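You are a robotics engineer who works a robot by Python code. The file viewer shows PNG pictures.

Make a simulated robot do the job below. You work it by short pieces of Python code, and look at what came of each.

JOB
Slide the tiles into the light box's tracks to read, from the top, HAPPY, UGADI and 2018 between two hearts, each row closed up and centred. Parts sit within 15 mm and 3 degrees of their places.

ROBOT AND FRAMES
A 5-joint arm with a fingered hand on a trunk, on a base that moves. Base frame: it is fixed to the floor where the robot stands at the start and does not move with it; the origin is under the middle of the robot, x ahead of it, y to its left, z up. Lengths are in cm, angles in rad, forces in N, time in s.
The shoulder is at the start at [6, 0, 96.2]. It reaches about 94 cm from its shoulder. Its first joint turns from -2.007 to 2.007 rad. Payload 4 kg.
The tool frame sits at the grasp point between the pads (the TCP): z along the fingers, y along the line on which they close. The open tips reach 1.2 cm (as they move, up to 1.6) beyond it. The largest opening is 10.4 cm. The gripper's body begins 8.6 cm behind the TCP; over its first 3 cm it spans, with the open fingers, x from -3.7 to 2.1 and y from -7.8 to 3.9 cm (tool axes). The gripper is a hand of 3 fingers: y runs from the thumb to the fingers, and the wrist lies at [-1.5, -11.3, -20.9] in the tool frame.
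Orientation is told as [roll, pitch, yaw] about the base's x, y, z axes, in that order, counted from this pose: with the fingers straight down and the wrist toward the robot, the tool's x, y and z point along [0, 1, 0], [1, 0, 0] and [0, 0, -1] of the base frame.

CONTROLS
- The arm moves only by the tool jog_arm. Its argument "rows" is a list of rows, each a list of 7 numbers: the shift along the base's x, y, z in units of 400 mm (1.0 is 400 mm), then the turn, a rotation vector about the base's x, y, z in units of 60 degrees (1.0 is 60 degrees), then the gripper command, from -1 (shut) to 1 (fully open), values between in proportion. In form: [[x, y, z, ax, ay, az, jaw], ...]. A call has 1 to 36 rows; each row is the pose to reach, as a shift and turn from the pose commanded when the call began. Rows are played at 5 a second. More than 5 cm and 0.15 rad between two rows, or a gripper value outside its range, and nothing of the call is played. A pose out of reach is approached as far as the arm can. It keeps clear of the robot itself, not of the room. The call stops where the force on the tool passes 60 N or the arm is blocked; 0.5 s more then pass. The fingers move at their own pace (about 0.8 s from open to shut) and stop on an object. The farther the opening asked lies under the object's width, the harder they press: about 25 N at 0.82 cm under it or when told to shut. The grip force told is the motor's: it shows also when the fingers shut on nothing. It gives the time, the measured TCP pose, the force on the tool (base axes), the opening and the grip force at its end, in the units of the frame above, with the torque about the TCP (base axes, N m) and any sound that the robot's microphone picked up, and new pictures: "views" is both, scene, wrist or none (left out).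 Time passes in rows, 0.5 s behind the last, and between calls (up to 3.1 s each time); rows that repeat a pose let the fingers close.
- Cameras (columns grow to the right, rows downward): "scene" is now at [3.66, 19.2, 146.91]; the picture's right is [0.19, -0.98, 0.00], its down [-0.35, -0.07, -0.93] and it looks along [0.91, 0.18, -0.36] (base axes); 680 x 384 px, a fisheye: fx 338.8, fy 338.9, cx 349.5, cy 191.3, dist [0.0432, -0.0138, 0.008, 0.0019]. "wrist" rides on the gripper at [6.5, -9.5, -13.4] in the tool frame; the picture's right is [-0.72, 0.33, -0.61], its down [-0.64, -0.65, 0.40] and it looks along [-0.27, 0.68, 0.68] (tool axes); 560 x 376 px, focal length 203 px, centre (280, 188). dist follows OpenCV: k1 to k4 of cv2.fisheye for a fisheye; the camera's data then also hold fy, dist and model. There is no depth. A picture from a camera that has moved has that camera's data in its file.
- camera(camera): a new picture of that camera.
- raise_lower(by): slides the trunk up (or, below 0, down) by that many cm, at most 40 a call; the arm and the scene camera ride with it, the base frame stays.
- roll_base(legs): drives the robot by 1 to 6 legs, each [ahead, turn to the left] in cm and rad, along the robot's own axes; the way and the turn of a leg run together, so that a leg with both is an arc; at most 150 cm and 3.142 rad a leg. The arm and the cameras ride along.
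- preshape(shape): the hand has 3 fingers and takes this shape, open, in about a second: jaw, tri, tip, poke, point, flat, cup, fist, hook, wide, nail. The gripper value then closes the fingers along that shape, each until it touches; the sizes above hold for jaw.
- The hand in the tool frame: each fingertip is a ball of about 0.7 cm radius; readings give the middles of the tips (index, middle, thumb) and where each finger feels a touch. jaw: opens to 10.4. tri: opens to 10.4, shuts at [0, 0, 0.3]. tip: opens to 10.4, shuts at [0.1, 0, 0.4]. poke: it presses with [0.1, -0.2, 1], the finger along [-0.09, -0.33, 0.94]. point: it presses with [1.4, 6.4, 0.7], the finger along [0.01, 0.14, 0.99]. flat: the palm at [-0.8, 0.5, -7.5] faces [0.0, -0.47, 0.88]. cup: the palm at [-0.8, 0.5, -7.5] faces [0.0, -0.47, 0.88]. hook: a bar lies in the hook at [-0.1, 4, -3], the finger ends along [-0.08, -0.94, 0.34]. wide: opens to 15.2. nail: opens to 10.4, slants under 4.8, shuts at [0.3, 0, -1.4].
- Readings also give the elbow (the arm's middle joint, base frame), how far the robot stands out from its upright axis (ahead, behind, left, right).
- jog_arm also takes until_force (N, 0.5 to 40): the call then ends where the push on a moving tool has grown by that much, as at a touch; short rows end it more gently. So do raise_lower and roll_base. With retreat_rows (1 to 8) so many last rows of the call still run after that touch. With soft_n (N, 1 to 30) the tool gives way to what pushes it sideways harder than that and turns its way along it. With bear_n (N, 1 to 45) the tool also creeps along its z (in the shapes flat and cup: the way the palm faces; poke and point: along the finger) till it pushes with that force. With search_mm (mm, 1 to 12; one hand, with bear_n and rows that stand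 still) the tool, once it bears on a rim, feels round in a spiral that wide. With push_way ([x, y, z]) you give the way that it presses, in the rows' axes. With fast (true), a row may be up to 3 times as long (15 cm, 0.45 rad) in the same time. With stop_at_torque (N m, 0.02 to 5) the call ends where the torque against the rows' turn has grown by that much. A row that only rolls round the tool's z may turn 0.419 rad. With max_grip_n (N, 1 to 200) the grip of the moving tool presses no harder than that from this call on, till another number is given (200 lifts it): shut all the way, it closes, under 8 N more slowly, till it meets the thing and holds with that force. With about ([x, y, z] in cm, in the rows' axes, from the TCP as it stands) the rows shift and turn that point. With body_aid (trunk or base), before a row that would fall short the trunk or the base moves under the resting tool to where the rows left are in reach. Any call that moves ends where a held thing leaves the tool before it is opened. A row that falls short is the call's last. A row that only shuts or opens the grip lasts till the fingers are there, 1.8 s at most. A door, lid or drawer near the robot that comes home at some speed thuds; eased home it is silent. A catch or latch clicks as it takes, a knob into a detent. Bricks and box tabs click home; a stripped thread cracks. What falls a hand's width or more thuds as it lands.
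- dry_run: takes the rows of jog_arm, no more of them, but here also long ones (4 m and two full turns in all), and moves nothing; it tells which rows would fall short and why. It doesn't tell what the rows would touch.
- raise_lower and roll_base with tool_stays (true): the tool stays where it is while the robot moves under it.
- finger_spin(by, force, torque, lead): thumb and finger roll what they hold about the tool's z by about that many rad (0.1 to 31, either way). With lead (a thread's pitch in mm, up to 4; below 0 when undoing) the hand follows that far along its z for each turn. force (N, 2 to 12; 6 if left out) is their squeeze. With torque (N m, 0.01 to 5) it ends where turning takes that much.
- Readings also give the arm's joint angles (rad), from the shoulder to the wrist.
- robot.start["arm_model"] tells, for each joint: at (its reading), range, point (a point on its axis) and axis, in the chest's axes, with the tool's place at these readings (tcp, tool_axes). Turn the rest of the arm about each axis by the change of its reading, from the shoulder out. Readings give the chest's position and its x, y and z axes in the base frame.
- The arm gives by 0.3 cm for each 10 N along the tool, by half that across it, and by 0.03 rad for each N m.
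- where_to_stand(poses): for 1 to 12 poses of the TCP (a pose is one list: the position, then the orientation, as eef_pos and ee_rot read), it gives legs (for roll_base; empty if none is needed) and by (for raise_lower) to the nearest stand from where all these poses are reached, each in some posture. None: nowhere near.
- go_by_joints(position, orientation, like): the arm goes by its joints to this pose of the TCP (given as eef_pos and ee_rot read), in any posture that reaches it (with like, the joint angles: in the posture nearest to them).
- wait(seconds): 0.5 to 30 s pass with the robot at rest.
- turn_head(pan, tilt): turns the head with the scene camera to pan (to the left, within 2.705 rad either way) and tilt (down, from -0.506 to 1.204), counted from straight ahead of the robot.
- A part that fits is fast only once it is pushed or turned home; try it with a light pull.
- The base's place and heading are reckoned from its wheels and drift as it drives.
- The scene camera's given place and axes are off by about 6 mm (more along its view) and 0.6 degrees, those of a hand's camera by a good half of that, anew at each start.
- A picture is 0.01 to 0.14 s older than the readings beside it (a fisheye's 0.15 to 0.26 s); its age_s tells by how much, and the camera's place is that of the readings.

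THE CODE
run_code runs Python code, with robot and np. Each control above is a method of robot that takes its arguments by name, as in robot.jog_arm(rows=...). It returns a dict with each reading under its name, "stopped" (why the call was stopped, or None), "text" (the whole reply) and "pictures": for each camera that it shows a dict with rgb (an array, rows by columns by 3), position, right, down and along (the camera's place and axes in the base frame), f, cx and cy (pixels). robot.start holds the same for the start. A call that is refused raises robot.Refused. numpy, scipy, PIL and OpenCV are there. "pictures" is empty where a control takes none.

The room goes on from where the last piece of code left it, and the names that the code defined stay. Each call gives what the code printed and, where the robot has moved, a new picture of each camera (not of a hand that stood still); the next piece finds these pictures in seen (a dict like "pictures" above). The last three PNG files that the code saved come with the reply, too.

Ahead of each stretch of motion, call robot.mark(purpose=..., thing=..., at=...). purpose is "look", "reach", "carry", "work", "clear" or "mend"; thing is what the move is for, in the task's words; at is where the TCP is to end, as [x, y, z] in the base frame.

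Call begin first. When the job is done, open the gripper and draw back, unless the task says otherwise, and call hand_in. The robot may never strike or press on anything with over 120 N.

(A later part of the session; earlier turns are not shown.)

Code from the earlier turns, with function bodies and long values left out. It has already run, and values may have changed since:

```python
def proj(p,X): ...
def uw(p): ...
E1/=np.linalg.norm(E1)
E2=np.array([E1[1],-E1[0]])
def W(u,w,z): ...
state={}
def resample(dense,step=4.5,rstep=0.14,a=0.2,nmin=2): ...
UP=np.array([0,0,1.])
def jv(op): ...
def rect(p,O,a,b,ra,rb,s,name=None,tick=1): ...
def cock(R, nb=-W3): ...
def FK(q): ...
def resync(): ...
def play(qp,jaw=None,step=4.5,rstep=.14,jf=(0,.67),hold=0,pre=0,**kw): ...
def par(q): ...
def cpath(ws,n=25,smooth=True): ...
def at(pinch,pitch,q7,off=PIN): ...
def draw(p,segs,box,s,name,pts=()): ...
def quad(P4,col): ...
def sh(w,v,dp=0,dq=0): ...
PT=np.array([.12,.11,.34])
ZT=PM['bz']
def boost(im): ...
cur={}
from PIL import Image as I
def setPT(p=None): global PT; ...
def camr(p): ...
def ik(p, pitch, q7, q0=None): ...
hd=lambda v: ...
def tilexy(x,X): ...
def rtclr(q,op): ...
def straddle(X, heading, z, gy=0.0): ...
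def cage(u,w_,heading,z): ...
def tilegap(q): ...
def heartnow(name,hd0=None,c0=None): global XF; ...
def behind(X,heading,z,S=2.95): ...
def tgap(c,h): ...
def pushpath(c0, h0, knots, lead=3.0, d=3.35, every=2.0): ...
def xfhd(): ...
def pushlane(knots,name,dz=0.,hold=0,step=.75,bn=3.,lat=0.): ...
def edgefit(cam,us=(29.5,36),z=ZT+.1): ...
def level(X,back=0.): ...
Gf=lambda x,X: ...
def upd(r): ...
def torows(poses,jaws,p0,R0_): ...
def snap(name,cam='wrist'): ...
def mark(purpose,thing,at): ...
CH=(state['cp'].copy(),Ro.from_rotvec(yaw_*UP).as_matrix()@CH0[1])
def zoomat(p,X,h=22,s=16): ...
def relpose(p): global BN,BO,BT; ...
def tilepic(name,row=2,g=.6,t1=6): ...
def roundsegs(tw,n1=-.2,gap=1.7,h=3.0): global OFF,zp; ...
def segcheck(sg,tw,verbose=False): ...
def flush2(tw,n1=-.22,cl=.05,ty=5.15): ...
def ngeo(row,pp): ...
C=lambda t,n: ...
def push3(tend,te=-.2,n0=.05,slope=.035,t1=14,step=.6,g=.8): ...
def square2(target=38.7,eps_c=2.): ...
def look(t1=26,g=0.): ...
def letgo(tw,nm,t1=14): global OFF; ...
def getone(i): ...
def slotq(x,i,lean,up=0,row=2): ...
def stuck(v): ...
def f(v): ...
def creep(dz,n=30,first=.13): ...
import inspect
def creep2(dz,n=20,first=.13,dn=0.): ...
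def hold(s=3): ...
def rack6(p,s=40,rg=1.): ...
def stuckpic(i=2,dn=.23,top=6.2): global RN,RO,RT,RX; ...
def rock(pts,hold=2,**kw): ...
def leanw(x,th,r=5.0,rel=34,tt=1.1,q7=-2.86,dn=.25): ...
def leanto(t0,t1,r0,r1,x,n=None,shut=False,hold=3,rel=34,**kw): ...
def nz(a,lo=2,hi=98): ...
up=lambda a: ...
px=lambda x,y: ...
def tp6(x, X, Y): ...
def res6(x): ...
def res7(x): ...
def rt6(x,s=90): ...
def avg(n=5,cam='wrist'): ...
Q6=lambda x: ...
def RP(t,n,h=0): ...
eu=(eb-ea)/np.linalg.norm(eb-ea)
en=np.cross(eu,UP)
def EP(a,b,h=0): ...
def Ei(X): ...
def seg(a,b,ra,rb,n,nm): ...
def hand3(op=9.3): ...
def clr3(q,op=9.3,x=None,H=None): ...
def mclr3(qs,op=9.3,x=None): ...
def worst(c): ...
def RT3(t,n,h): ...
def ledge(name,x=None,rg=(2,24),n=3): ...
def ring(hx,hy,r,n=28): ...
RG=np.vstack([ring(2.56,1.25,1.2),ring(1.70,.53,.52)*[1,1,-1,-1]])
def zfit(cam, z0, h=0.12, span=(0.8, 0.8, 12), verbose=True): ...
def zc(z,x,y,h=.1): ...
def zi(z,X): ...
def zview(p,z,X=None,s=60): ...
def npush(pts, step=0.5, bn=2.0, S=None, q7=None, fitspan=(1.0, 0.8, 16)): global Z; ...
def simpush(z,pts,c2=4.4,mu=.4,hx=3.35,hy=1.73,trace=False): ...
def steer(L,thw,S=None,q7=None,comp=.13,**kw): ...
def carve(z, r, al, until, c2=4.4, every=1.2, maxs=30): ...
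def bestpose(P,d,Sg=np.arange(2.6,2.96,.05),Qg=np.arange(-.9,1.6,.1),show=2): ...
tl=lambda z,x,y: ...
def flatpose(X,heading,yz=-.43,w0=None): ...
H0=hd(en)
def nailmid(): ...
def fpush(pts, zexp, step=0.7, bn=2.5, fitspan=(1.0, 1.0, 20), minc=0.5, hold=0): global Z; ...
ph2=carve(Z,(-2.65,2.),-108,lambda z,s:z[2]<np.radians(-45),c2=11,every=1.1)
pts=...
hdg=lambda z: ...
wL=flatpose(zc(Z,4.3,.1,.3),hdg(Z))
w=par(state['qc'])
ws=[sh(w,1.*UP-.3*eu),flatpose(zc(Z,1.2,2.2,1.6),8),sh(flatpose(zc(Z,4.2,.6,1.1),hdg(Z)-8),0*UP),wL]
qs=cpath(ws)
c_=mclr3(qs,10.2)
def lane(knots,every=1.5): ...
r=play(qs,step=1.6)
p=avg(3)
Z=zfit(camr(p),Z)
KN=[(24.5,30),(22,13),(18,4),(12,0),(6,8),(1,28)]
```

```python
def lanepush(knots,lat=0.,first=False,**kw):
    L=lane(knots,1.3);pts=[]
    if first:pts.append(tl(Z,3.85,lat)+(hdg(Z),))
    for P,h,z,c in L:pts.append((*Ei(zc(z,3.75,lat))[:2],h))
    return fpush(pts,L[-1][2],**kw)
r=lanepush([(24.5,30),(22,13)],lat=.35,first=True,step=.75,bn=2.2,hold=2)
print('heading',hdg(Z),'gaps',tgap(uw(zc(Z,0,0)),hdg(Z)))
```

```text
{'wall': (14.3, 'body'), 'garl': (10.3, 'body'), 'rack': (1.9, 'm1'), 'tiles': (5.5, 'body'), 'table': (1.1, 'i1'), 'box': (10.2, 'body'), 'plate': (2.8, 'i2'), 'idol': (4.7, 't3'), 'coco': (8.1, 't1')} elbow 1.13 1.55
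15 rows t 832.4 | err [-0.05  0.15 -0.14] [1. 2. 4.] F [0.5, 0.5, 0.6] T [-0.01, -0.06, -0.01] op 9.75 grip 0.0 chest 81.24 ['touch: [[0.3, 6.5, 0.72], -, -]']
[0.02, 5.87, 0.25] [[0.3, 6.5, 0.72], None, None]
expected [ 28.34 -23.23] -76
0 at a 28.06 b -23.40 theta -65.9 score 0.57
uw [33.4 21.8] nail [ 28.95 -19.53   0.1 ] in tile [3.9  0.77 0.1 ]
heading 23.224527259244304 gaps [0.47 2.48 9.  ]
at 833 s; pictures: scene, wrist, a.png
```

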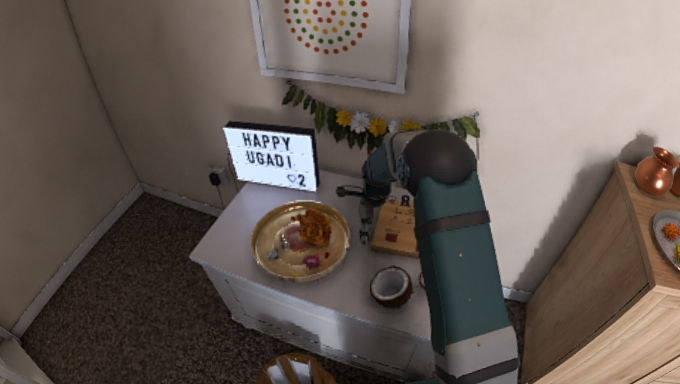

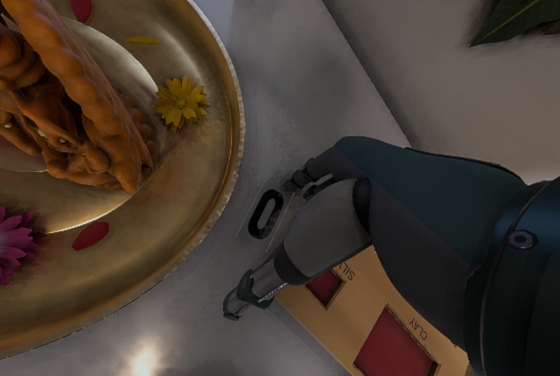

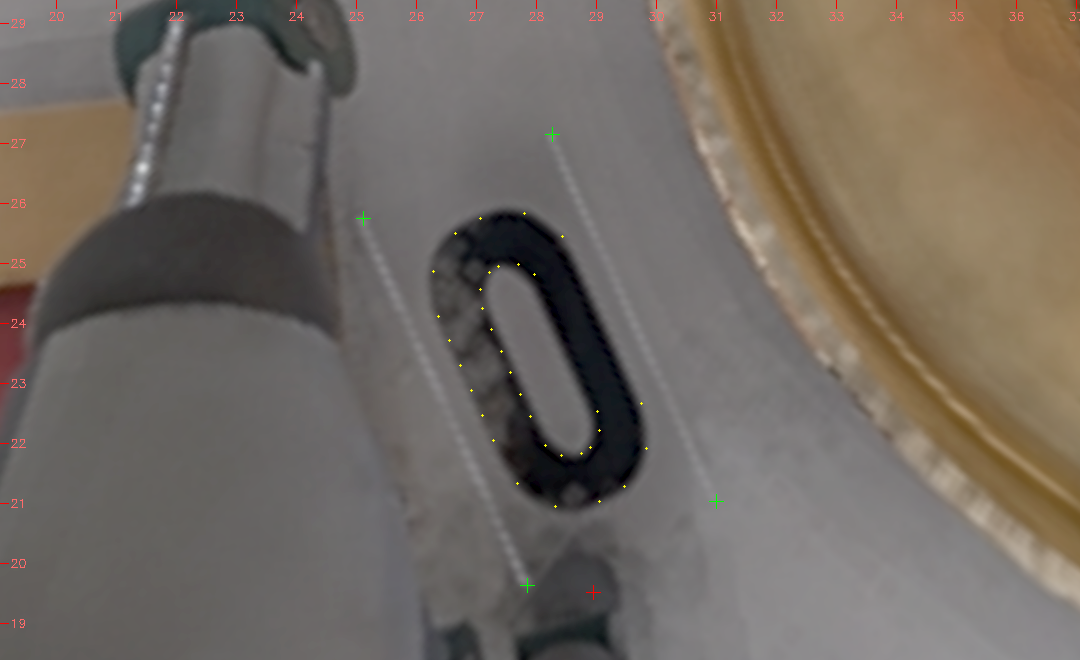

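```python
r=lanepush([(19.8,8),(16,2),(13,0)],lat=.65,step=.85,bn=2.2)
print('heading',hdg(Z),'gaps',tgap(uw(zc(Z,0,0)),hdg(Z)))
```

```text
{'wall': (17.7, 'body'), 'garl': (13.6, 'body'), 'rack': (-0.1, 'i1'), 'tiles': (6.1, 'body'), 'table': (1.1, 'i1'), 'box': (19.5, 'body'), 'plate': (3.8, 't1'), 'idol': (6.8, 't3'), 'coco': (2.7, 't1')} elbow 1.55 1.98
Traceback (most recent call last):
  File "code434", line 1, in <module>
    r=lanepush([(19.8,8),(16,2),(13,0)],lat=.65,step=.85,bn=2.2)
  File "code433", line 5, in lanepush
    return fpush(pts,L[-1][2],**kw)
  File "code429", line 8, in fpush
    qs=cpath(ws);c_=mclr3(qs,10.);print(c_,'elbow',min(q[2] for q in qs).round(2),max(q[2] for q in qs).round(2));assert worst({k:v for k,v in c_.items() if k!='table'})[0]>minc
                                                                                                                         ^^^^^^^^^^^^^^^^^^^^^^^^^^^^^^^^^^^^^^^^^^^^^^^^^^^^^^^^
AssertionError
at 833 s; pictures: none, as the robot has not moved
```

```python
for kn,lat in (([(20.,8),(17.5,-3),(14.5,-4)],.3),([(20.2,8),(18,-5),(15,-6)],.2)):
    print()
    for P,h,z,c in lane(kn,1.5):
        ww=flatpose(zc(z,3.75,lat,.3),h);q,e=ik(ww[:3],*ww[3:]);print(c.round(1),round(h),uw(zc(z,3.75,lat)).round(1),tgap(c,h).round(1),worst({k:v for k,v in clr3(q,10.2).items() if k!='table'}))
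```

```text
[32.5 20.5] 13 [33.  24.3] [0.1 2.5 9. ] (1.4, 'rack', 'm1')
[31.8 19.1] 4 [31.8 22.9] [0.  2.4 8.1] (0.8, 'rack', 'i1')
[31.4 17.6] -2 [31.  21.4] [0.  2.2 6.9] (-0.1, 'rack', 'i1')
[31.5 16.1] -3 [30.9 19.8] [0.  2.  6.1] (-0.0, 'rack', 'i1')
[31.5 14.5] -4 [31.  18.2] [0.  2.  5.3] (0.1, 'rack', 'i1')

[32.4 20.5] 12 [33.  24.3] [0.1 2.5 9. ] (1.4, 'rack', 'm1')
[31.7 19.1] 2 [31.7 22.9] [0.  2.3 8.1] (0.6, 'rack', 'i1')
[31.4 17.6] -5 [30.9 21.3] [0. 2. 7.] (-0.2, 'rack', 'i1')
[31.6 16.1] -6 [31.  19.8] [0.  1.8 6.2] (-0.0, 'rack', 'i1')
[31.7 15. ] -6 [31.1 18.7] [0.  1.7 5.7] (0.1, 'rack', 'i1')
at 833 s; pictures: none, as the robot has not moved
```

```python
n0=uw(zc(Z,3.85,1.0));print(n0,uw(nailmid()))
way=[n0,n0+[-.75,-3.],n0+[-1.55,-6.],n0+[-2.05,-9.]];wp=[Ei(W(*v,ZT))[:2] for v in way]
for c2 in(5,9,14):
    T=simpush(Z,wp,c2=c2,hx=3.84,trace=True);print(c2,[(uw(zc(z,0,0)).round(1),round(hdg(z)),tgap(uw(zc(z,0,0)),hdg(z)).round(1)[:2]) for z in T])
T=simpush(Z,wp,c2=9,hx=3.84,trace=True)
r=fpush([(*wp[0],20)]+[(*P,hdg(z)) for P,z in zip(wp[1:],T)],T[-1],step=.85,bn=2.2,fitspan=(1.3,1.,24))
print('heading',hdg(Z),'gaps',tgap(uw(zc(Z,0,0)),hdg(Z)))
```

```text
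[34.04 25.72] [34.27 25.67]
5 [(array([33. , 18.8]), 19, array([0.7, 1.7])), (array([32.8, 15.8]), 10, array([1.4, 1.2])), (array([33. , 12.9]), 0, array([1.7, 0.7]))]
9 [(array([32.9, 18.8]), 20, array([0.6, 1.8])), (array([32.6, 15.8]), 14, array([1.2, 1.3])), (array([32.5, 12.8]), 7, array([1.6, 1. ]))]
14 [(array([32.9, 18.8]), 20, array([0.5, 1.8])), (array([32.4, 15.8]), 16, array([1.1, 1.4])), (array([32.2, 12.8]), 12, array([1.5, 1.1]))]
{'wall': (17.4, 'body'), 'garl': (13.2, 'body'), 'rack': (1.3, 'm1'), 'tiles': (5.8, 'body'), 'table': (1.1, 'i1'), 'box': (19.2, 'body'), 'plate': (3.1, 'i2'), 'idol': (6.8, 'i3'), 'coco': (3.0, 't1')} elbow 1.54 1.94
16 rows t 837.5 | err [ 0.    0.27 -0.22] [1. 5. 3.] F [0.5, 0.1, 0.7] T [-0.1, -0.05, -0.01] op 9.48 grip 0.1 chest 81.25 ['touch: [[0.38, 5.51, 1.02], -, -]']
[0.14, 4.97, 0.36] [[0.38, 5.51, 1.02], None, None]
expected [ 26.99 -32.38] -82
0 at a 26.86 b -32.90 theta -81.9 score 0.60
uw [32.4 12.3] nail [ 26.67 -29.39   0.32] in tile [3.45 0.68 0.32]
heading 7.194772019607478 gaps [1.87 1.09 4.74]
at 838 s; pictures: scene, wrist, a.png
```

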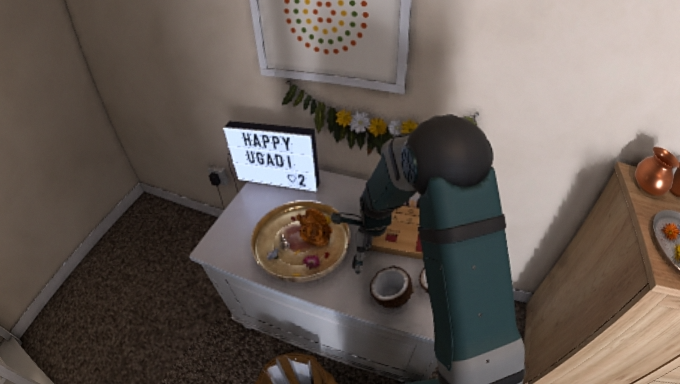

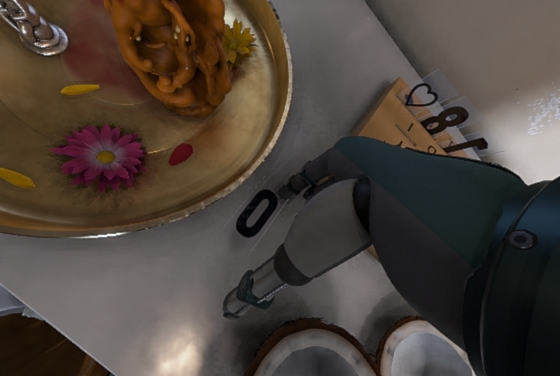

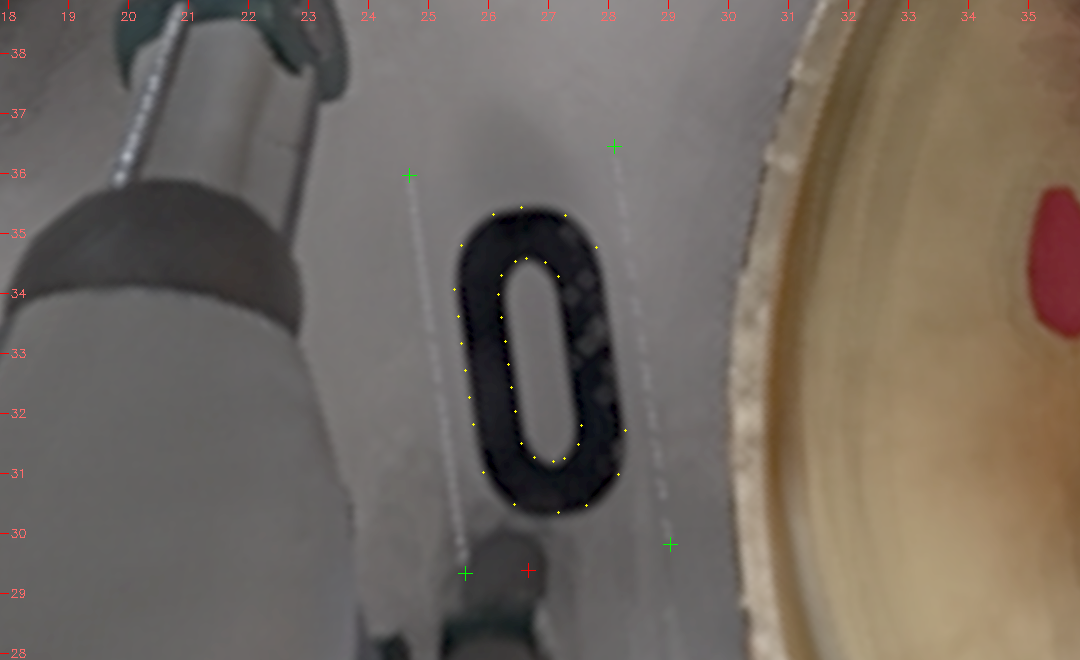

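```python
cam=camr(cur['np']);rect(cam,W(0,0,ZT),np.r_[E1,0],np.r_[E2,0],(22,46),(-7,8),45,'b.png',1)
KN=[(8,12),(4,24),(1,36)]
for P,h,z,c in lane(KN,2.):
    ww=flatpose(zc(z,3.75,-.3,.3),h);q,e=ik(ww[:3],*ww[3:]);print(c.round(1),round(h),tgap(c,h).round(1),ww[3:].round(2),q[2].round(2),worst({k:v for k,v in clr3(q,10.2).items() if k!='table'}))
L=lane([(9,10),(5,20)],1.3)
pts=[tl(Z,4.1,.4)+(hdg(Z),),tl(Z,4.0,-.3)+(hdg(Z),)]+[(*Ei(zc(z,3.65,-.3))[:2],h) for P,h,z,c in L]
r=fpush(pts,L[-1][2],step=.85,bn=2.2,fitspan=(1.3,1.,24));print('heading',hdg(Z))
cam=camr(cur['np']);rect(cam,W(0,0,ZT),np.r_[E1,0],np.r_[E2,0],(22,46),(-7,10),45,'b.png',1)
```

```text
[32.2 10.3] 9 [3.6 1.  4. ] [2.92 0.47] 2.0 (1.3, 'plate', 'i2')
[32.   8.3] 12 [5.4 1.2 3.6] [2.92 0.45] 2.06 (1.3, 'plate', 'i2')
[31.7  6.3] 17 [7.3 1.5 3.4] [2.93 0.38] 2.11 (1.2, 'plate', 'i2')
[31.3  4.3] 23 [9.  2.3 3.4] [2.93 0.3 ] 2.16 (1.5, 'plate', 'i2')
[30.8  2.3] 30 [9.  3.6 3.5] [2.94 0.19] 2.21 (2.2, 'plate', 'i2')
[30.2  1. ] 36 [9.  4.7 3.6] [2.94 0.11] 2.25 (3.0, 'plate', 'i2')
{'wall': (26.7, 'body'), 'garl': (22.4, 'body'), 'rack': (1.4, 'i1'), 'tiles': (14.4, 'body'), 'table': (1.1, 'i1'), 'box': (25.4, 'body'), 'plate': (1.3, 'i2'), 'idol': (6.2, 'body'), 'coco': (3.0, 't1')} elbow 1.91 2.13
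14 rows t 841.7 | err [ 0.07  0.13 -0.1 ] [ 2.  4. -1.] F [-0.1, -0.2, 0.6] T [-0.03, 0.01, 0.01] op 9.82 grip 0.1 chest 81.25 []
[-0.04, 5.15, 0.53] None
expected [ 25.87 -40.16] -69
0 at a 25.57 b -39.57 theta -69.4 score 0.56
uw [31.2  5.6] nail [ 27.17 -36.95   0.18] in tile [ 3.01 -0.57  0.18]
heading 19.72119612939752
at 842 s; pictures: scene, wrist, a.png, b.png
```

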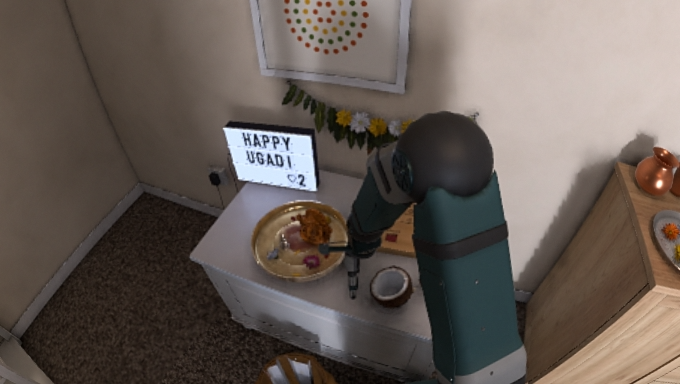

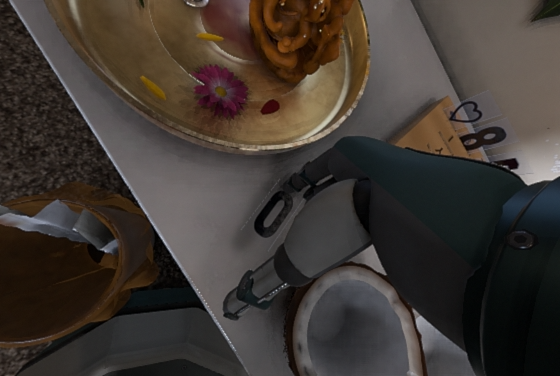

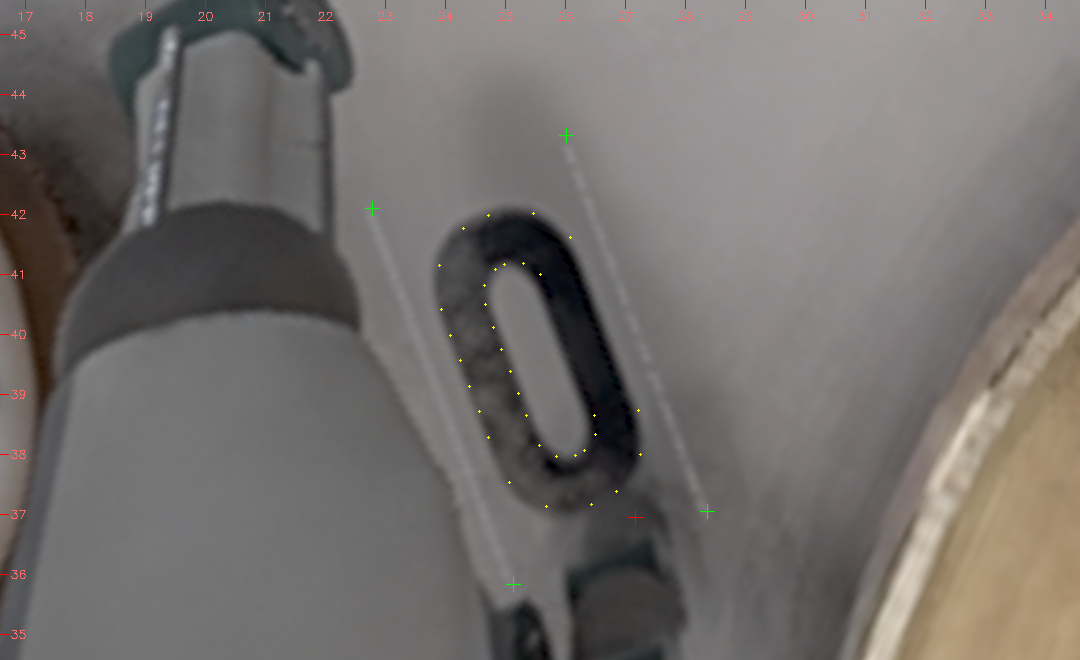

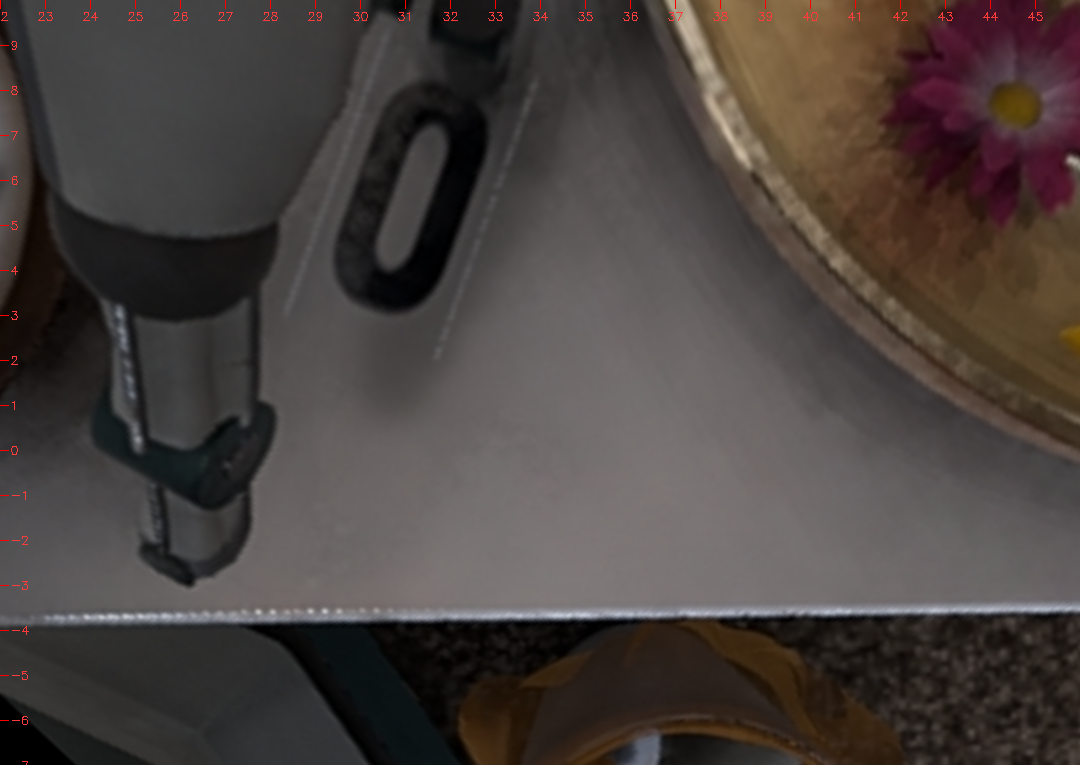

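```python
resync();w=par(state['qc'])
ws=[flatpose(zc(Z,3.9,-.45,.55),hdg(Z)),flatpose(zc(Z,4.6,-.4,.15),hdg(Z))]
r=play(cpath(ws),step=.5);print(r['fingertips'][0],r.get('touch'),zi(Z,nailmid()))
L=lane([(3,28),(.3,38)],1.2)
pts=[tl(Z,3.8,-.35)+(hdg(Z),)]+[(*Ei(zc(z,3.65,-.35))[:2],h) for P,h,z,c in L]
r=fpush(pts,L[-1][2],step=.6,bn=3.,fitspan=(1.3,1.,24),hold=2);print('heading',hdg(Z))
```

```text
4 rows t 843.7 | err [-0.11 -0.03  0.  ] [-0. -1.  4.] F [-1.1, 0.4, 2.9] T [-0.05, -0.15, 0.0] op 9.85 grip 0.0 chest 81.25 ['touch: [[0.34, 6.32, 0.72], -, -]']
[-0.05, 5.78, 0.27] [[0.34, 6.32, 0.72], None, None] [ 4.49 -0.3   0.13]
{'wall': (33.4, 'body'), 'garl': (29.1, 'body'), 'rack': (6.9, 'i2'), 'tiles': (20.7, 'body'), 'table': (0.9, 'i1'), 'box': (29.8, 'body'), 'plate': (1.1, 'i2'), 'idol': (5.9, 'body'), 'coco': (3.2, 'm2')} elbow 2.1 2.28
16 rows t 847.4 | err [-0.06  0.    0.07] [ 1. -5.  5.] F [-1.1, -0.3, 6.5] T [-0.02, -0.31, -0.01] op 10.41 grip 0.1 chest 81.25 ['touch: [[0.3, 6.52, 0.59], -, -]']
[0.03, 5.89, 0.15] [[0.3, 6.52, 0.59], None, None]
expected [ 23.67 -44.85] -51
0 at a 24.01 b -44.43 theta -56.2 score 0.50
uw [29.7  0.7] nail [ 26.41 -42.16   0.25] in tile [ 3.22 -0.73  0.25]
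heading 32.887996245279794
at 847 s; pictures: scene, wrist, a.png
```

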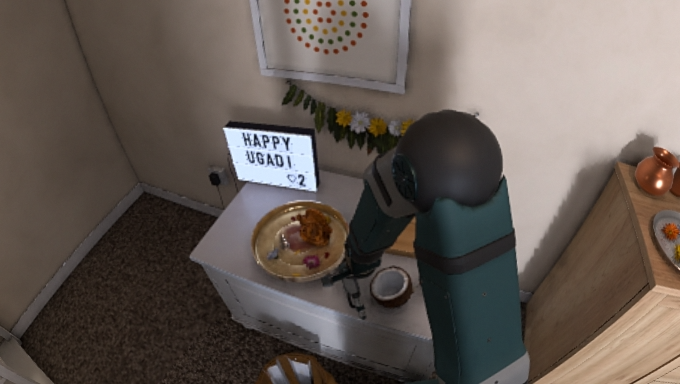

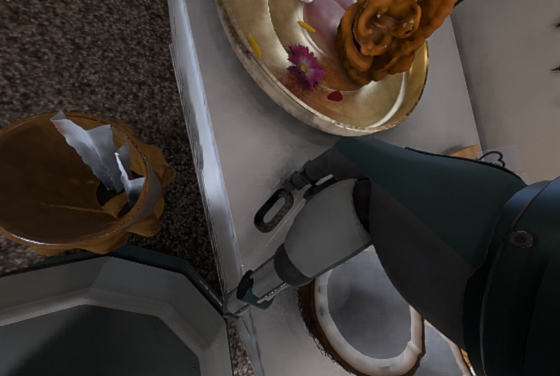

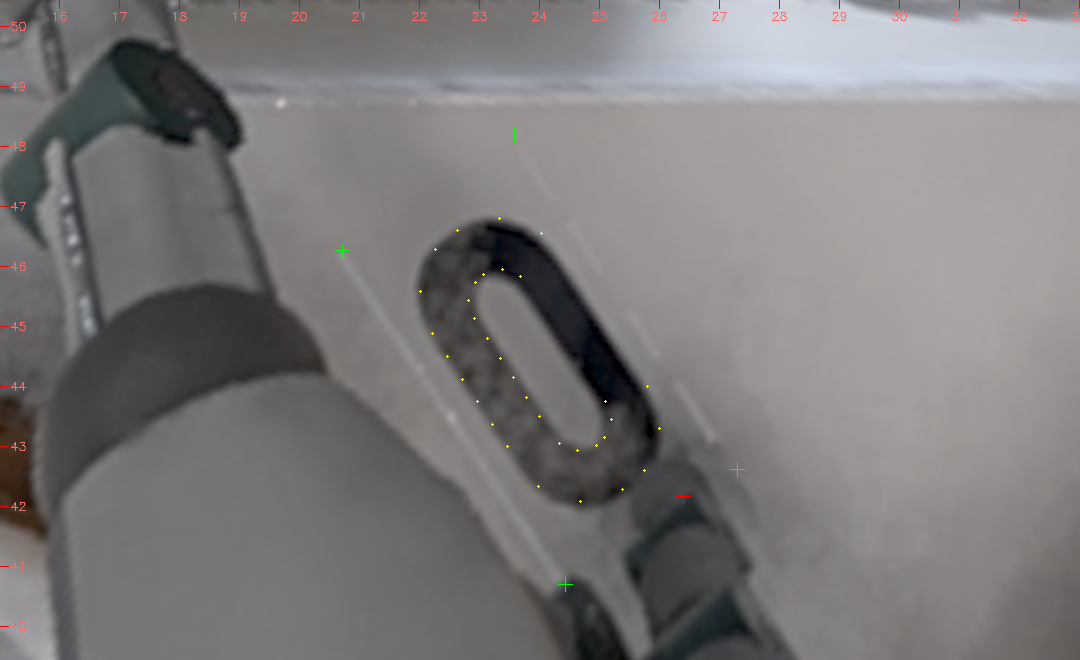

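```python
resync();w=par(state['qc'])
ws=[sh(w,.55*UP),flatpose(zc(Z,4.1,-.4,.5),hdg(Z)+3),flatpose(zc(Z,4.5,-.35,.28),hdg(Z)+3)]
r=play(cpath(ws),step=.5);print(r['fingertips'][0],r.get('touch'),zi(Z,nailmid()))
L=lane([(-2.0,42)],1.1)
pts=[tl(Z,3.8,-.3)+(hdg(Z)+3,)]+[(*Ei(zc(z,3.6,-.3))[:2],h) for P,h,z,c in L]
r=fpush(pts,L[-1][2],step=.4,bn=1.8,fitspan=(1.3,1.,24),hold=3);print('heading',hdg(Z))
```

```text
6 rows t 848.8 | err [ 0.06 -0.03 -0.05] [ 0.  2. -4.] F [-0.9, -0.1, 2.2] T [0.03, -0.09, -0.01] op 10.35 grip 0.1 chest 81.25 ['touch: [[0.45, 6.47, 0.66], -, -]']
[-0.01, 5.81, 0.14] [[0.45, 6.47, 0.66], None, None] [ 4.61 -0.3   0.29]
{'wall': (38.6, 'body'), 'garl': (34.2, 'body'), 'rack': (12.1, 'i2'), 'tiles': (25.9, 'body'), 'table': (1.1, 'i1'), 'box': (34.6, 'body'), 'plate': (3.0, 'i2'), 'idol': (8.5, 'body'), 'coco': (3.2, 'm2')} elbow 2.24 2.37
16 rows t 852.5 | err [ 0.14 -0.01 -0.05] [ 1.  1. -4.] F [0.1, -0.4, 2.8] T [-0.01, -0.11, -0.01] op 9.85 grip 0.0 chest 81.25 ['touch: [[0.38, 6.41, 0.68], -, -]']
[0.01, 5.75, 0.3] [[0.38, 6.41, 0.68], None, None]
expected [ 22.49 -47.12] -47
0 at a 22.29 b -47.35 theta -49.1 score 0.57
uw [28.  -2.3] nail [ 25.17 -44.69   0.17] in tile [ 3.9  -0.44  0.17]
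heading 40.03292889447428
at 853 s; pictures: scene, wrist, a.png
```

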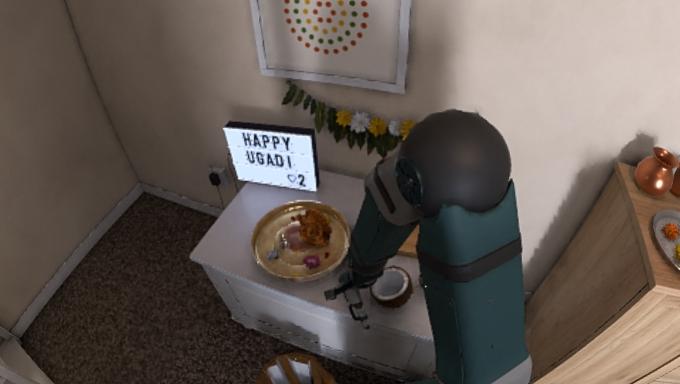

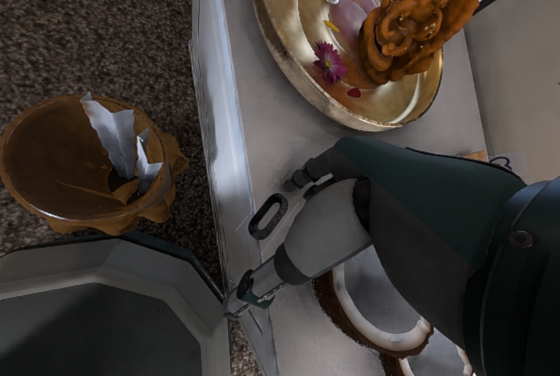

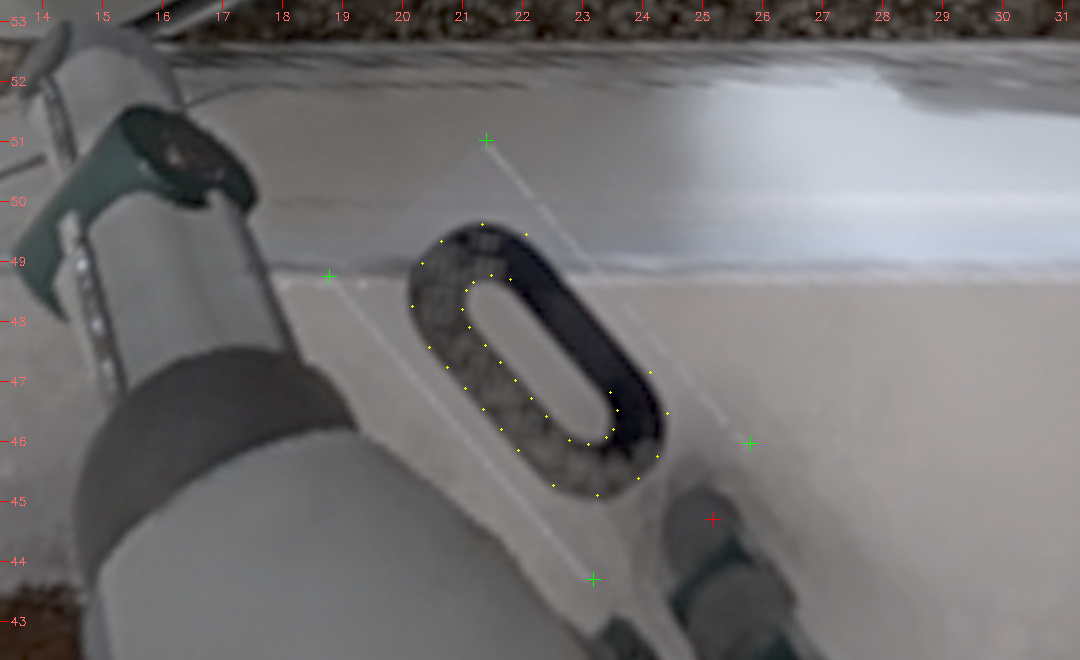

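```python
zz=np.r_[Ei(zc(Z,-.45,0))[:2],Z[2]]
r=fpush([tl(Z,3.42,-.3)+(hdg(Z)+1,)],zz,step=.12,bn=1.5,fitspan=(.6,.6,8));print('heading',hdg(Z))
```

```text
{'wall': (42.5, 'body'), 'garl': (38.1, 'body'), 'rack': (15.3, 'body'), 'tiles': (29.7, 'body'), 'table': (1.1, 'i1'), 'box': (38.4, 'body'), 'plate': (6.3, 'i2'), 'idol': (12.4, 'body'), 'coco': (3.4, 'm1')} elbow 2.37 2.38
5 rows t 856.2 | err [ 0.09  0.   -0.04] [ 3.  2. -1.] F [0.5, 1.1, 2.0] T [0.0, -0.16, 0.0] op 9.58 grip 0.1 chest 81.25 ['touch: [[0.4, 6.37, 0.68], -, -]']
[0.1, 5.77, 0.17] [[0.4, 6.37, 0.68], None, None]
expected [ 21.99 -47.69] -49
0 at a 22.06 b -47.68 theta -47.9 score 0.55
uw [27.8 -2.6] nail [ 24.88 -45.     0.28] in tile [ 3.88 -0.29  0.28]
heading 41.21386385427308
at 857 s; pictures: scene, wrist, a.png
```

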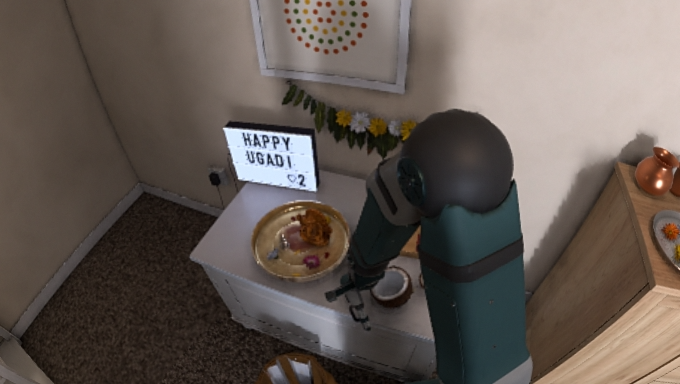

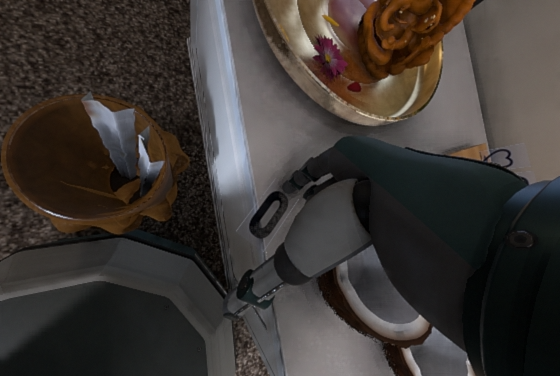

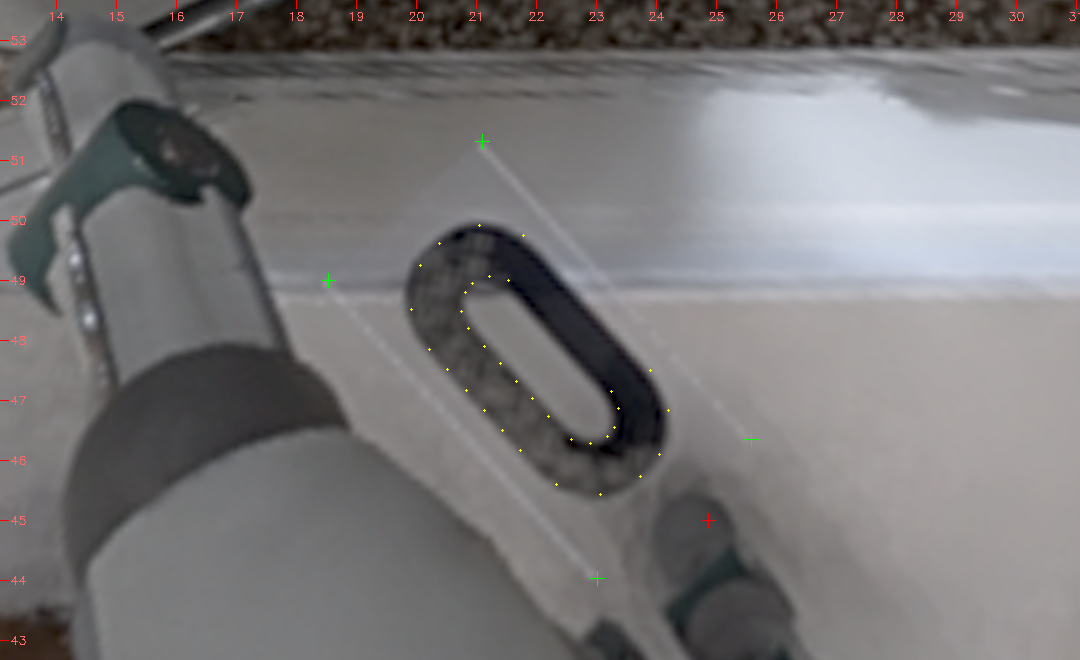

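```python
setPT();print(PT);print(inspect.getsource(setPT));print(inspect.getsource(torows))
CH0=[CH[0].copy(),CH[1].copy()];print(type(CH))
def pinchpt(z,a=2.85,b=1.2):return zc(z,-3.35+b,1.725-a,.05+.1)
Xp=pinchpt(Z);print(uw(Xp),Ei(Xp))
for dz in(10,14,18,22):
    CH[0][2]=CH0[0][2]+dz;o=[]
    for back in(0,4.5):
        w=at(Xp,2.27,-2.97,PT);R=FK(ik(w[:3],*w[3:])[0])[1];w=sh(w,-back*R[:,2]);q,e=ik(w[:3],*w[3:]);o.append(q.round(2))
    print(dz,o,R[2].round(2),hd(R[:,2]).round())
CH[0][2]=CH0[0][2]
```

```text
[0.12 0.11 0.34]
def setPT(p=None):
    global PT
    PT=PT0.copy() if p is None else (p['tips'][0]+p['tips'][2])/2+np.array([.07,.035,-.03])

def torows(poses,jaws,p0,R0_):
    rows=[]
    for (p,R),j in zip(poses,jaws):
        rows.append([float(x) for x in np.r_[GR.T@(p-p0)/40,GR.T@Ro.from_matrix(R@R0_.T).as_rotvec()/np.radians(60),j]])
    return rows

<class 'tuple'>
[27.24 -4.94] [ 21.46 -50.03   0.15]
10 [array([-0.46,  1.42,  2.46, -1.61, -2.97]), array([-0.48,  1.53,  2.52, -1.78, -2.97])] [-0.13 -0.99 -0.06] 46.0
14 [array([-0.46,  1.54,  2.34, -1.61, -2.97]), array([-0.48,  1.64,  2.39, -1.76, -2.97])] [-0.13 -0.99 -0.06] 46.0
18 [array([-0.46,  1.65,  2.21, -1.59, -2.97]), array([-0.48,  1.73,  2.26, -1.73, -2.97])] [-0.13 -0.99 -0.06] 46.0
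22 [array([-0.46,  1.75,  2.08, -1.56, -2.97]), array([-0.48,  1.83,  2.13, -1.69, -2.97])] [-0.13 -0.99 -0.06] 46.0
at 857 s; pictures: none, as the robot has not moved
```

```python
SP2,QP2=2.29,-2.97
mark('mend','tile 0',Xp)
r=upd(robot.raise_lower(by=13));print(r['chest position'],r['stopped']);CH[0][2]=CH0[0][2]+state['cp'][2]-81.25;resync();print(CH[0],state['q']-state['qc'])
wG=at(Xp,SP2,QP2,PT);Rg=FK(ik(wG[:3],SP2,QP2)[0])[1];wP_=sh(wG,-4.*Rg[:,2]);w=par(state['qc']);print(w,wP_)
ws=[np.r_[w[:3]-1.5*en+1.*eu-.5*UP,2.8,-.9],np.r_[W(29,-7,ZT+8.5),2.5,-2.1],np.r_[wP_[:3]+2.5*UP-.4*Rg[:,2]+.5*eu,2.33,-2.8],wP_]
qs=cpath(ws);print(np.array(qs).min(0).round(2),np.array(qs).max(0).round(2));print(mclr3(qs[:50],10.),mclr3(qs[40:],4.))
poses,fr=resample([FK(q) for q in qs],4.5,.145);print(len(poses))
print(robot.dry_run(rows=torows(poses,[0]*len(poses),*FK(state['qc'])))['text'][:600])
```

```text
[55.9, 19.94, 94.06] None
[55.55 19.73 94.06] [ 0.    0.01 -0.01 -0.   -0.  ]
[95.04 19.02 67.29  2.95  0.05] [90.35 19.88 51.41  2.29 -2.97]
[-0.59  0.41  2.38 -1.72 -2.97] [-0.32  1.57  2.64  0.14  0.05]
{'wall': (42.8, 'body'), 'garl': (38.3, 'body'), 'rack': (19.9, 'tip'), 'tiles': (33.8, 'i1'), 'table': (8.3, 'tip'), 'box': (39.0, 'body'), 'plate': (12.6, 'tip'), 'idol': (15.2, 'i1'), 'coco': (7.2, 't1')} {'wall': (48.9, 'fore'), 'garl': (44.4, 'fore'), 'rack': (22.9, 't1'), 'tiles': (38.6, 't1'), 'table': (4.5, 't1'), 'box': (46.4, 'fore'), 'plate': (13.9, 'tip'), 'idol': (20.3, 't1'), 'coco': (7.5, 't1')}
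29
would fall short: row 15, 16, 17, 18, 19, 20, 21, 22, 23, 24, 25, 26, 27, 28, 29 (row 15: joint 3 at its end (1 is at the shoulder); short by 0.8 cm and 0.157 rad; another posture of the arm reaches the last pose; with body_aid the robot looks for a place from which the rows are in reach)
fingertips at the last pose, as now bent (base frame): [[90.5, 21.0, 45.8], [86.1, 20.9, 52.3], [91.5, 19.6, 57.3]]
at 859 s; pictures: scene, wrist
```

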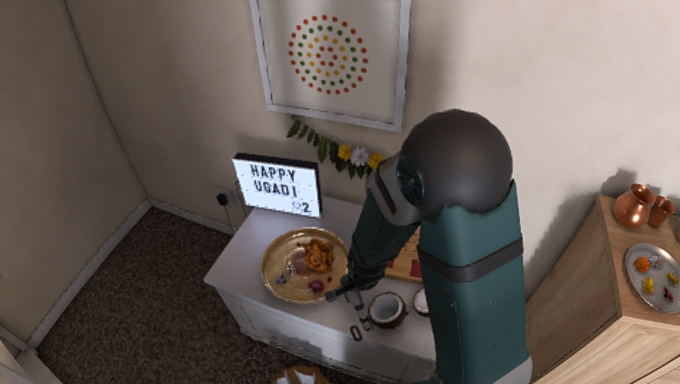

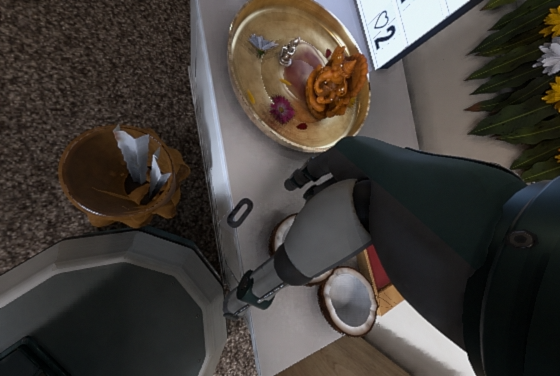

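```python
def tileclr0(qs,op):
    nm,C,r_=hand3(op);o=[]
    for q in qs:
        p,R=FK(q);X=p+C@R.T;Y=np.array([zi(Z,x) for x in X]);d=np.linalg.norm(np.maximum(np.abs(Y)-[3.4,1.8,.2],0),axis=1)-r_;o.append((round(d.min(),1),nm[d.argmin()]))
    return min(o)
ws=[np.r_[W(31.5,-2,ZT+11),2.75,-.9],np.r_[W(32,-7,ZT+5.5),2.45,-2.0],np.r_[W(27.5,-8.3,ZT+2.),2.3,-2.75],wP_]
qs=cpath(ws);print(np.array(qs).min(0).round(2),np.array(qs).max(0).round(2));print(mclr3(qs[:40],10.),mclr3(qs[30:],3.5),tileclr0(qs,3.5),tileclr0(qs[:40],10))
poses,fr=resample([FK(q) for q in qs],4.5,.145);print(len(poses))
print(robot.dry_run(rows=torows(poses,[jv(3)]*len(poses),*FK(state['qc'])))['text'][:600])
```

```text
[-0.63  0.43  2.31 -1.72 -2.97] [-0.32  1.57  2.52  0.14  0.05]
{'wall': (42.8, 'body'), 'garl': (38.3, 'body'), 'rack': (19.2, 'tip'), 'tiles': (33.7, 'i1'), 'table': (6.5, 'i1'), 'box': (37.0, 'body'), 'plate': (6.5, 'tip'), 'idol': (12.7, 'tip'), 'coco': (5.2, 't1')} {'wall': (48.3, 't1'), 'garl': (44.0, 't1'), 'rack': (19.9, 't1'), 'tiles': (35.3, 't1'), 'table': (4.4, 't1'), 'box': (41.7, 'm1'), 'plate': (8.6, 'tip'), 'idol': (15.4, 'm1'), 'coco': (6.6, 't1')} (np.float64(1.7), 'tip') (np.float64(8.4), 'tip')
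29
would fall short: row 28 (row 28: the arm can't take that pose from this posture; short by 0.7 cm and 6.213 rad; another posture of the arm reaches the last pose; with body_aid the robot looks for a place from which the rows are in reach)
fingertips at the last pose, as now bent (base frame): [[90.5, 21.0, 45.8], [86.1, 20.9, 52.3], [91.5, 19.6, 57.3]]
at 862 s; pictures: scene, wrist
```

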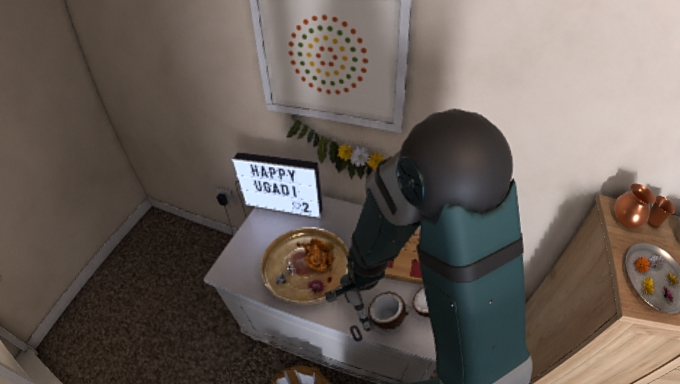

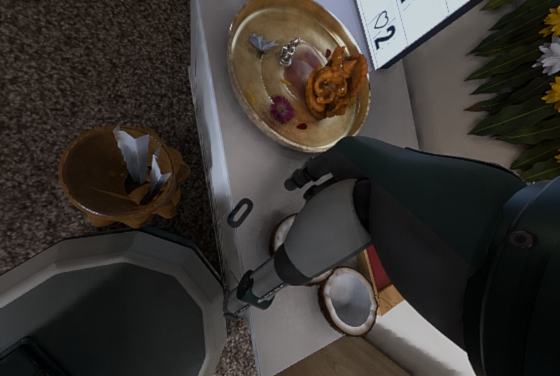

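```python
r=play(qs[:71],jaw=jv(3.),jf=(.1,.7),rstep=.145)
qs2=cpath([wP_]);print(tileclr0(qs2,3.),mclr3(qs2,3.)['table'])
r=play(qs2,step=2.);print(r['fingertips'])
p=avg(3);cur['lv']=p;cam=camr(p);Zb=Z.copy();Z2=zfit(cam,Z,span=(.8,.8,8));print(Ei(cam['position']))
Pn=p['tp']+p['tR']@PT
def zpic(p,z,pts=(),h=45,s=8):
    cam=camr(p);u,v=proj(cam,zc(z,0,0))[0].astype(int);bx=(u-h,v-h,u+h,v+h);Q=[zc(z,*c) for c in((3.35,1.73),(-3.35,1.73),(-3.35,-1.73),(3.35,-1.73))]
    I.fromarray(boost(np.hstack([draw(cam,[],bx,s,None),draw(cam,quad(Q,(0,255,0))+[(EP(15,-48.8),EP(30,-48.8),(0,255,255))],bx,s,None,[(zc(z,v_[0],v_[1]),(255,255,0)) for v_ in RG[::3]]+[(X,(255,0,0)) for X in pts])]))).save('a.png')
zpic(p,Z2,[Pn]);print('pinch in tile',zi(Z2,Pn),zi(Z,Pn))
```

```text
26 rows t 869.2 | err [ 0.18 -0.17  0.11] [-4. -6.  0.] F [0.0, 1.1, 0.3] T [0.04, 0.0, -0.05] op 3.08 grip 0.1 chest 94.06 []
(np.float64(1.3), 'tip') (4.3, 't1')
4 rows t 870.9 | err [ 0.11 -0.06  0.21] [-5.  1. -1.] F [-0.2, -0.2, 0.2] T [0.01, -0.06, -0.04] op 3.08 grip 0.0 chest 94.06 []
[[0.0, 2.17, 0.38], [-0.89, -0.39, -4.73], [0.03, -2.34, 0.35]]
0 at a 22.17 b -47.73 theta -47.6 score 0.56
[  4.47 -56.17  10.19]
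pinch in tile [-6.03 -0.69  0.68] [-6.   -0.77  0.68]
at 871 s; pictures: scene, wrist, a.png
```

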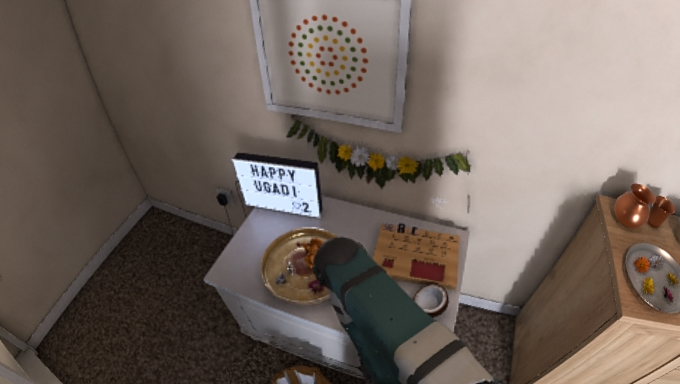

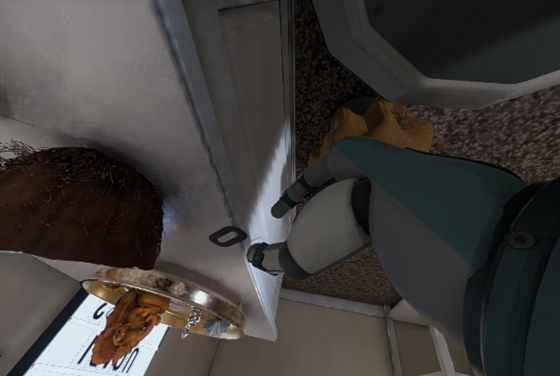

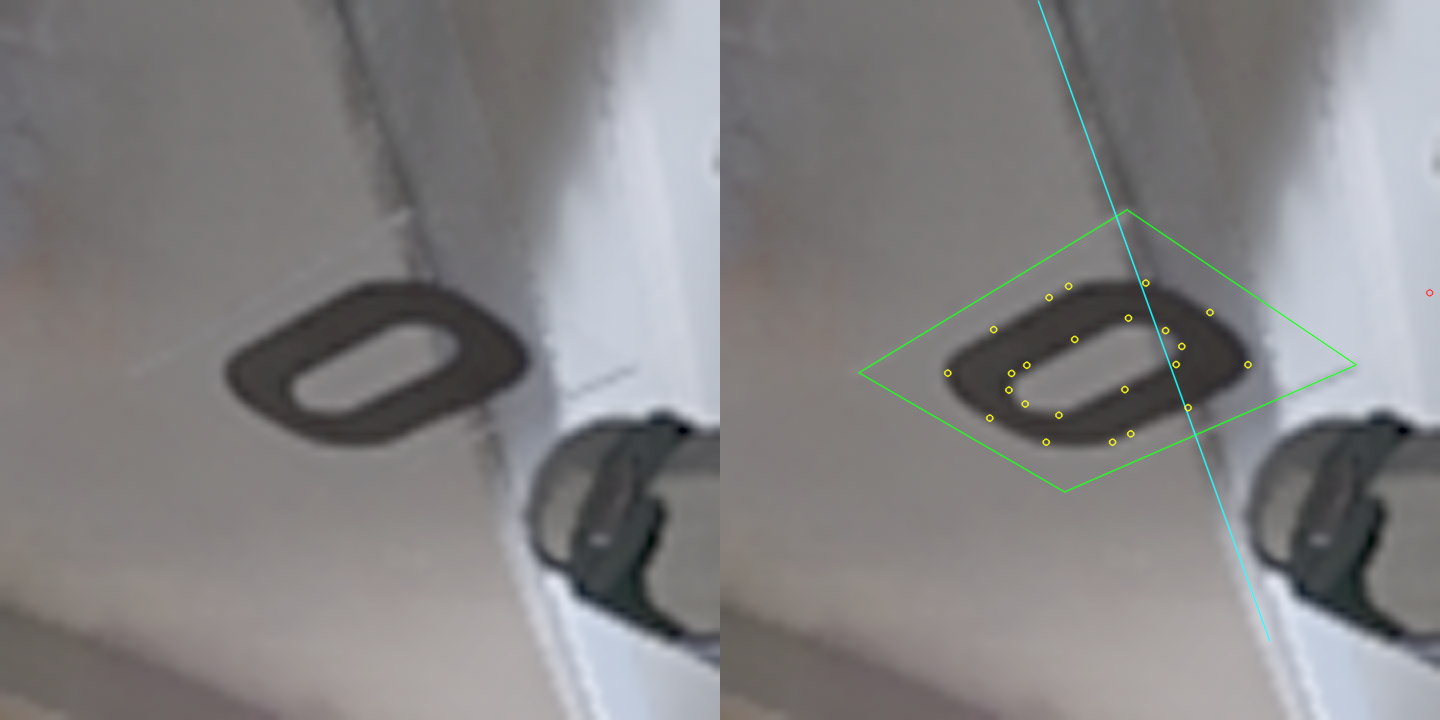

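```python
Z=(Z+Z2)/2;Xp=zc(Z,-3.35+1.2,1.725-2.85,.22)
eo=state['p']+state['R']@PT-(FK(state['qc'])[0]+FK(state['qc'])[1]@PT);print(eo)
wG=at(Xp-.7*eo,SP2,QP2,PT);qs=cpath([sh(wG,-1.5*Rg[:,2]),wG]);P_,R=FK(qs[-1])
print('index ball',Ei(P_+R@[0,1.75,.38]+.7*eo),'thumb',Ei(P_+R@[0,-1.9,.35]+.7*eo),mclr3(qs,2.2)['table'])
r=play(qs,step=.8,jaw=jv(2.2),jf=(0,.6));print(r['fingertips'],r.get('touch'))
p=avg(3);cur['lv2']=p;Z2=zfit(camr(p),Z,span=(.5,.5,4));Pn=p['tp']+p['tR']@PT;zpic(p,Z2,[Pn]);print('pinch in tile',zi(Z2,Pn),zi(Z,Pn))
ck=cock(FK(state['qc'])[1],-UP) if False else None
```

```text
[ 0.11 -0.06  0.21]
index ball [ 21.67 -50.35  -1.39] thumb [ 21.54 -49.83   2.22] (1.8, 't1')
7 rows t 872.6 | err [ 0.14 -0.19  0.08] [-6. -0.  3.] F [0.3, 0.1, 0.7] T [0.04, -0.01, 0.0] op 2.36 grip 0.1 chest 94.06 []
[[-0.04, 1.73, 0.39], [-0.89, -0.39, -4.73], [-0.01, -1.88, 0.34]] None
0 at a 22.13 b -47.79 theta -47.4 score 0.57
pinch in tile [-2.02 -0.93  0.15] [-2.08 -0.99  0.15]
at 873 s; pictures: scene, wrist, a.png
```

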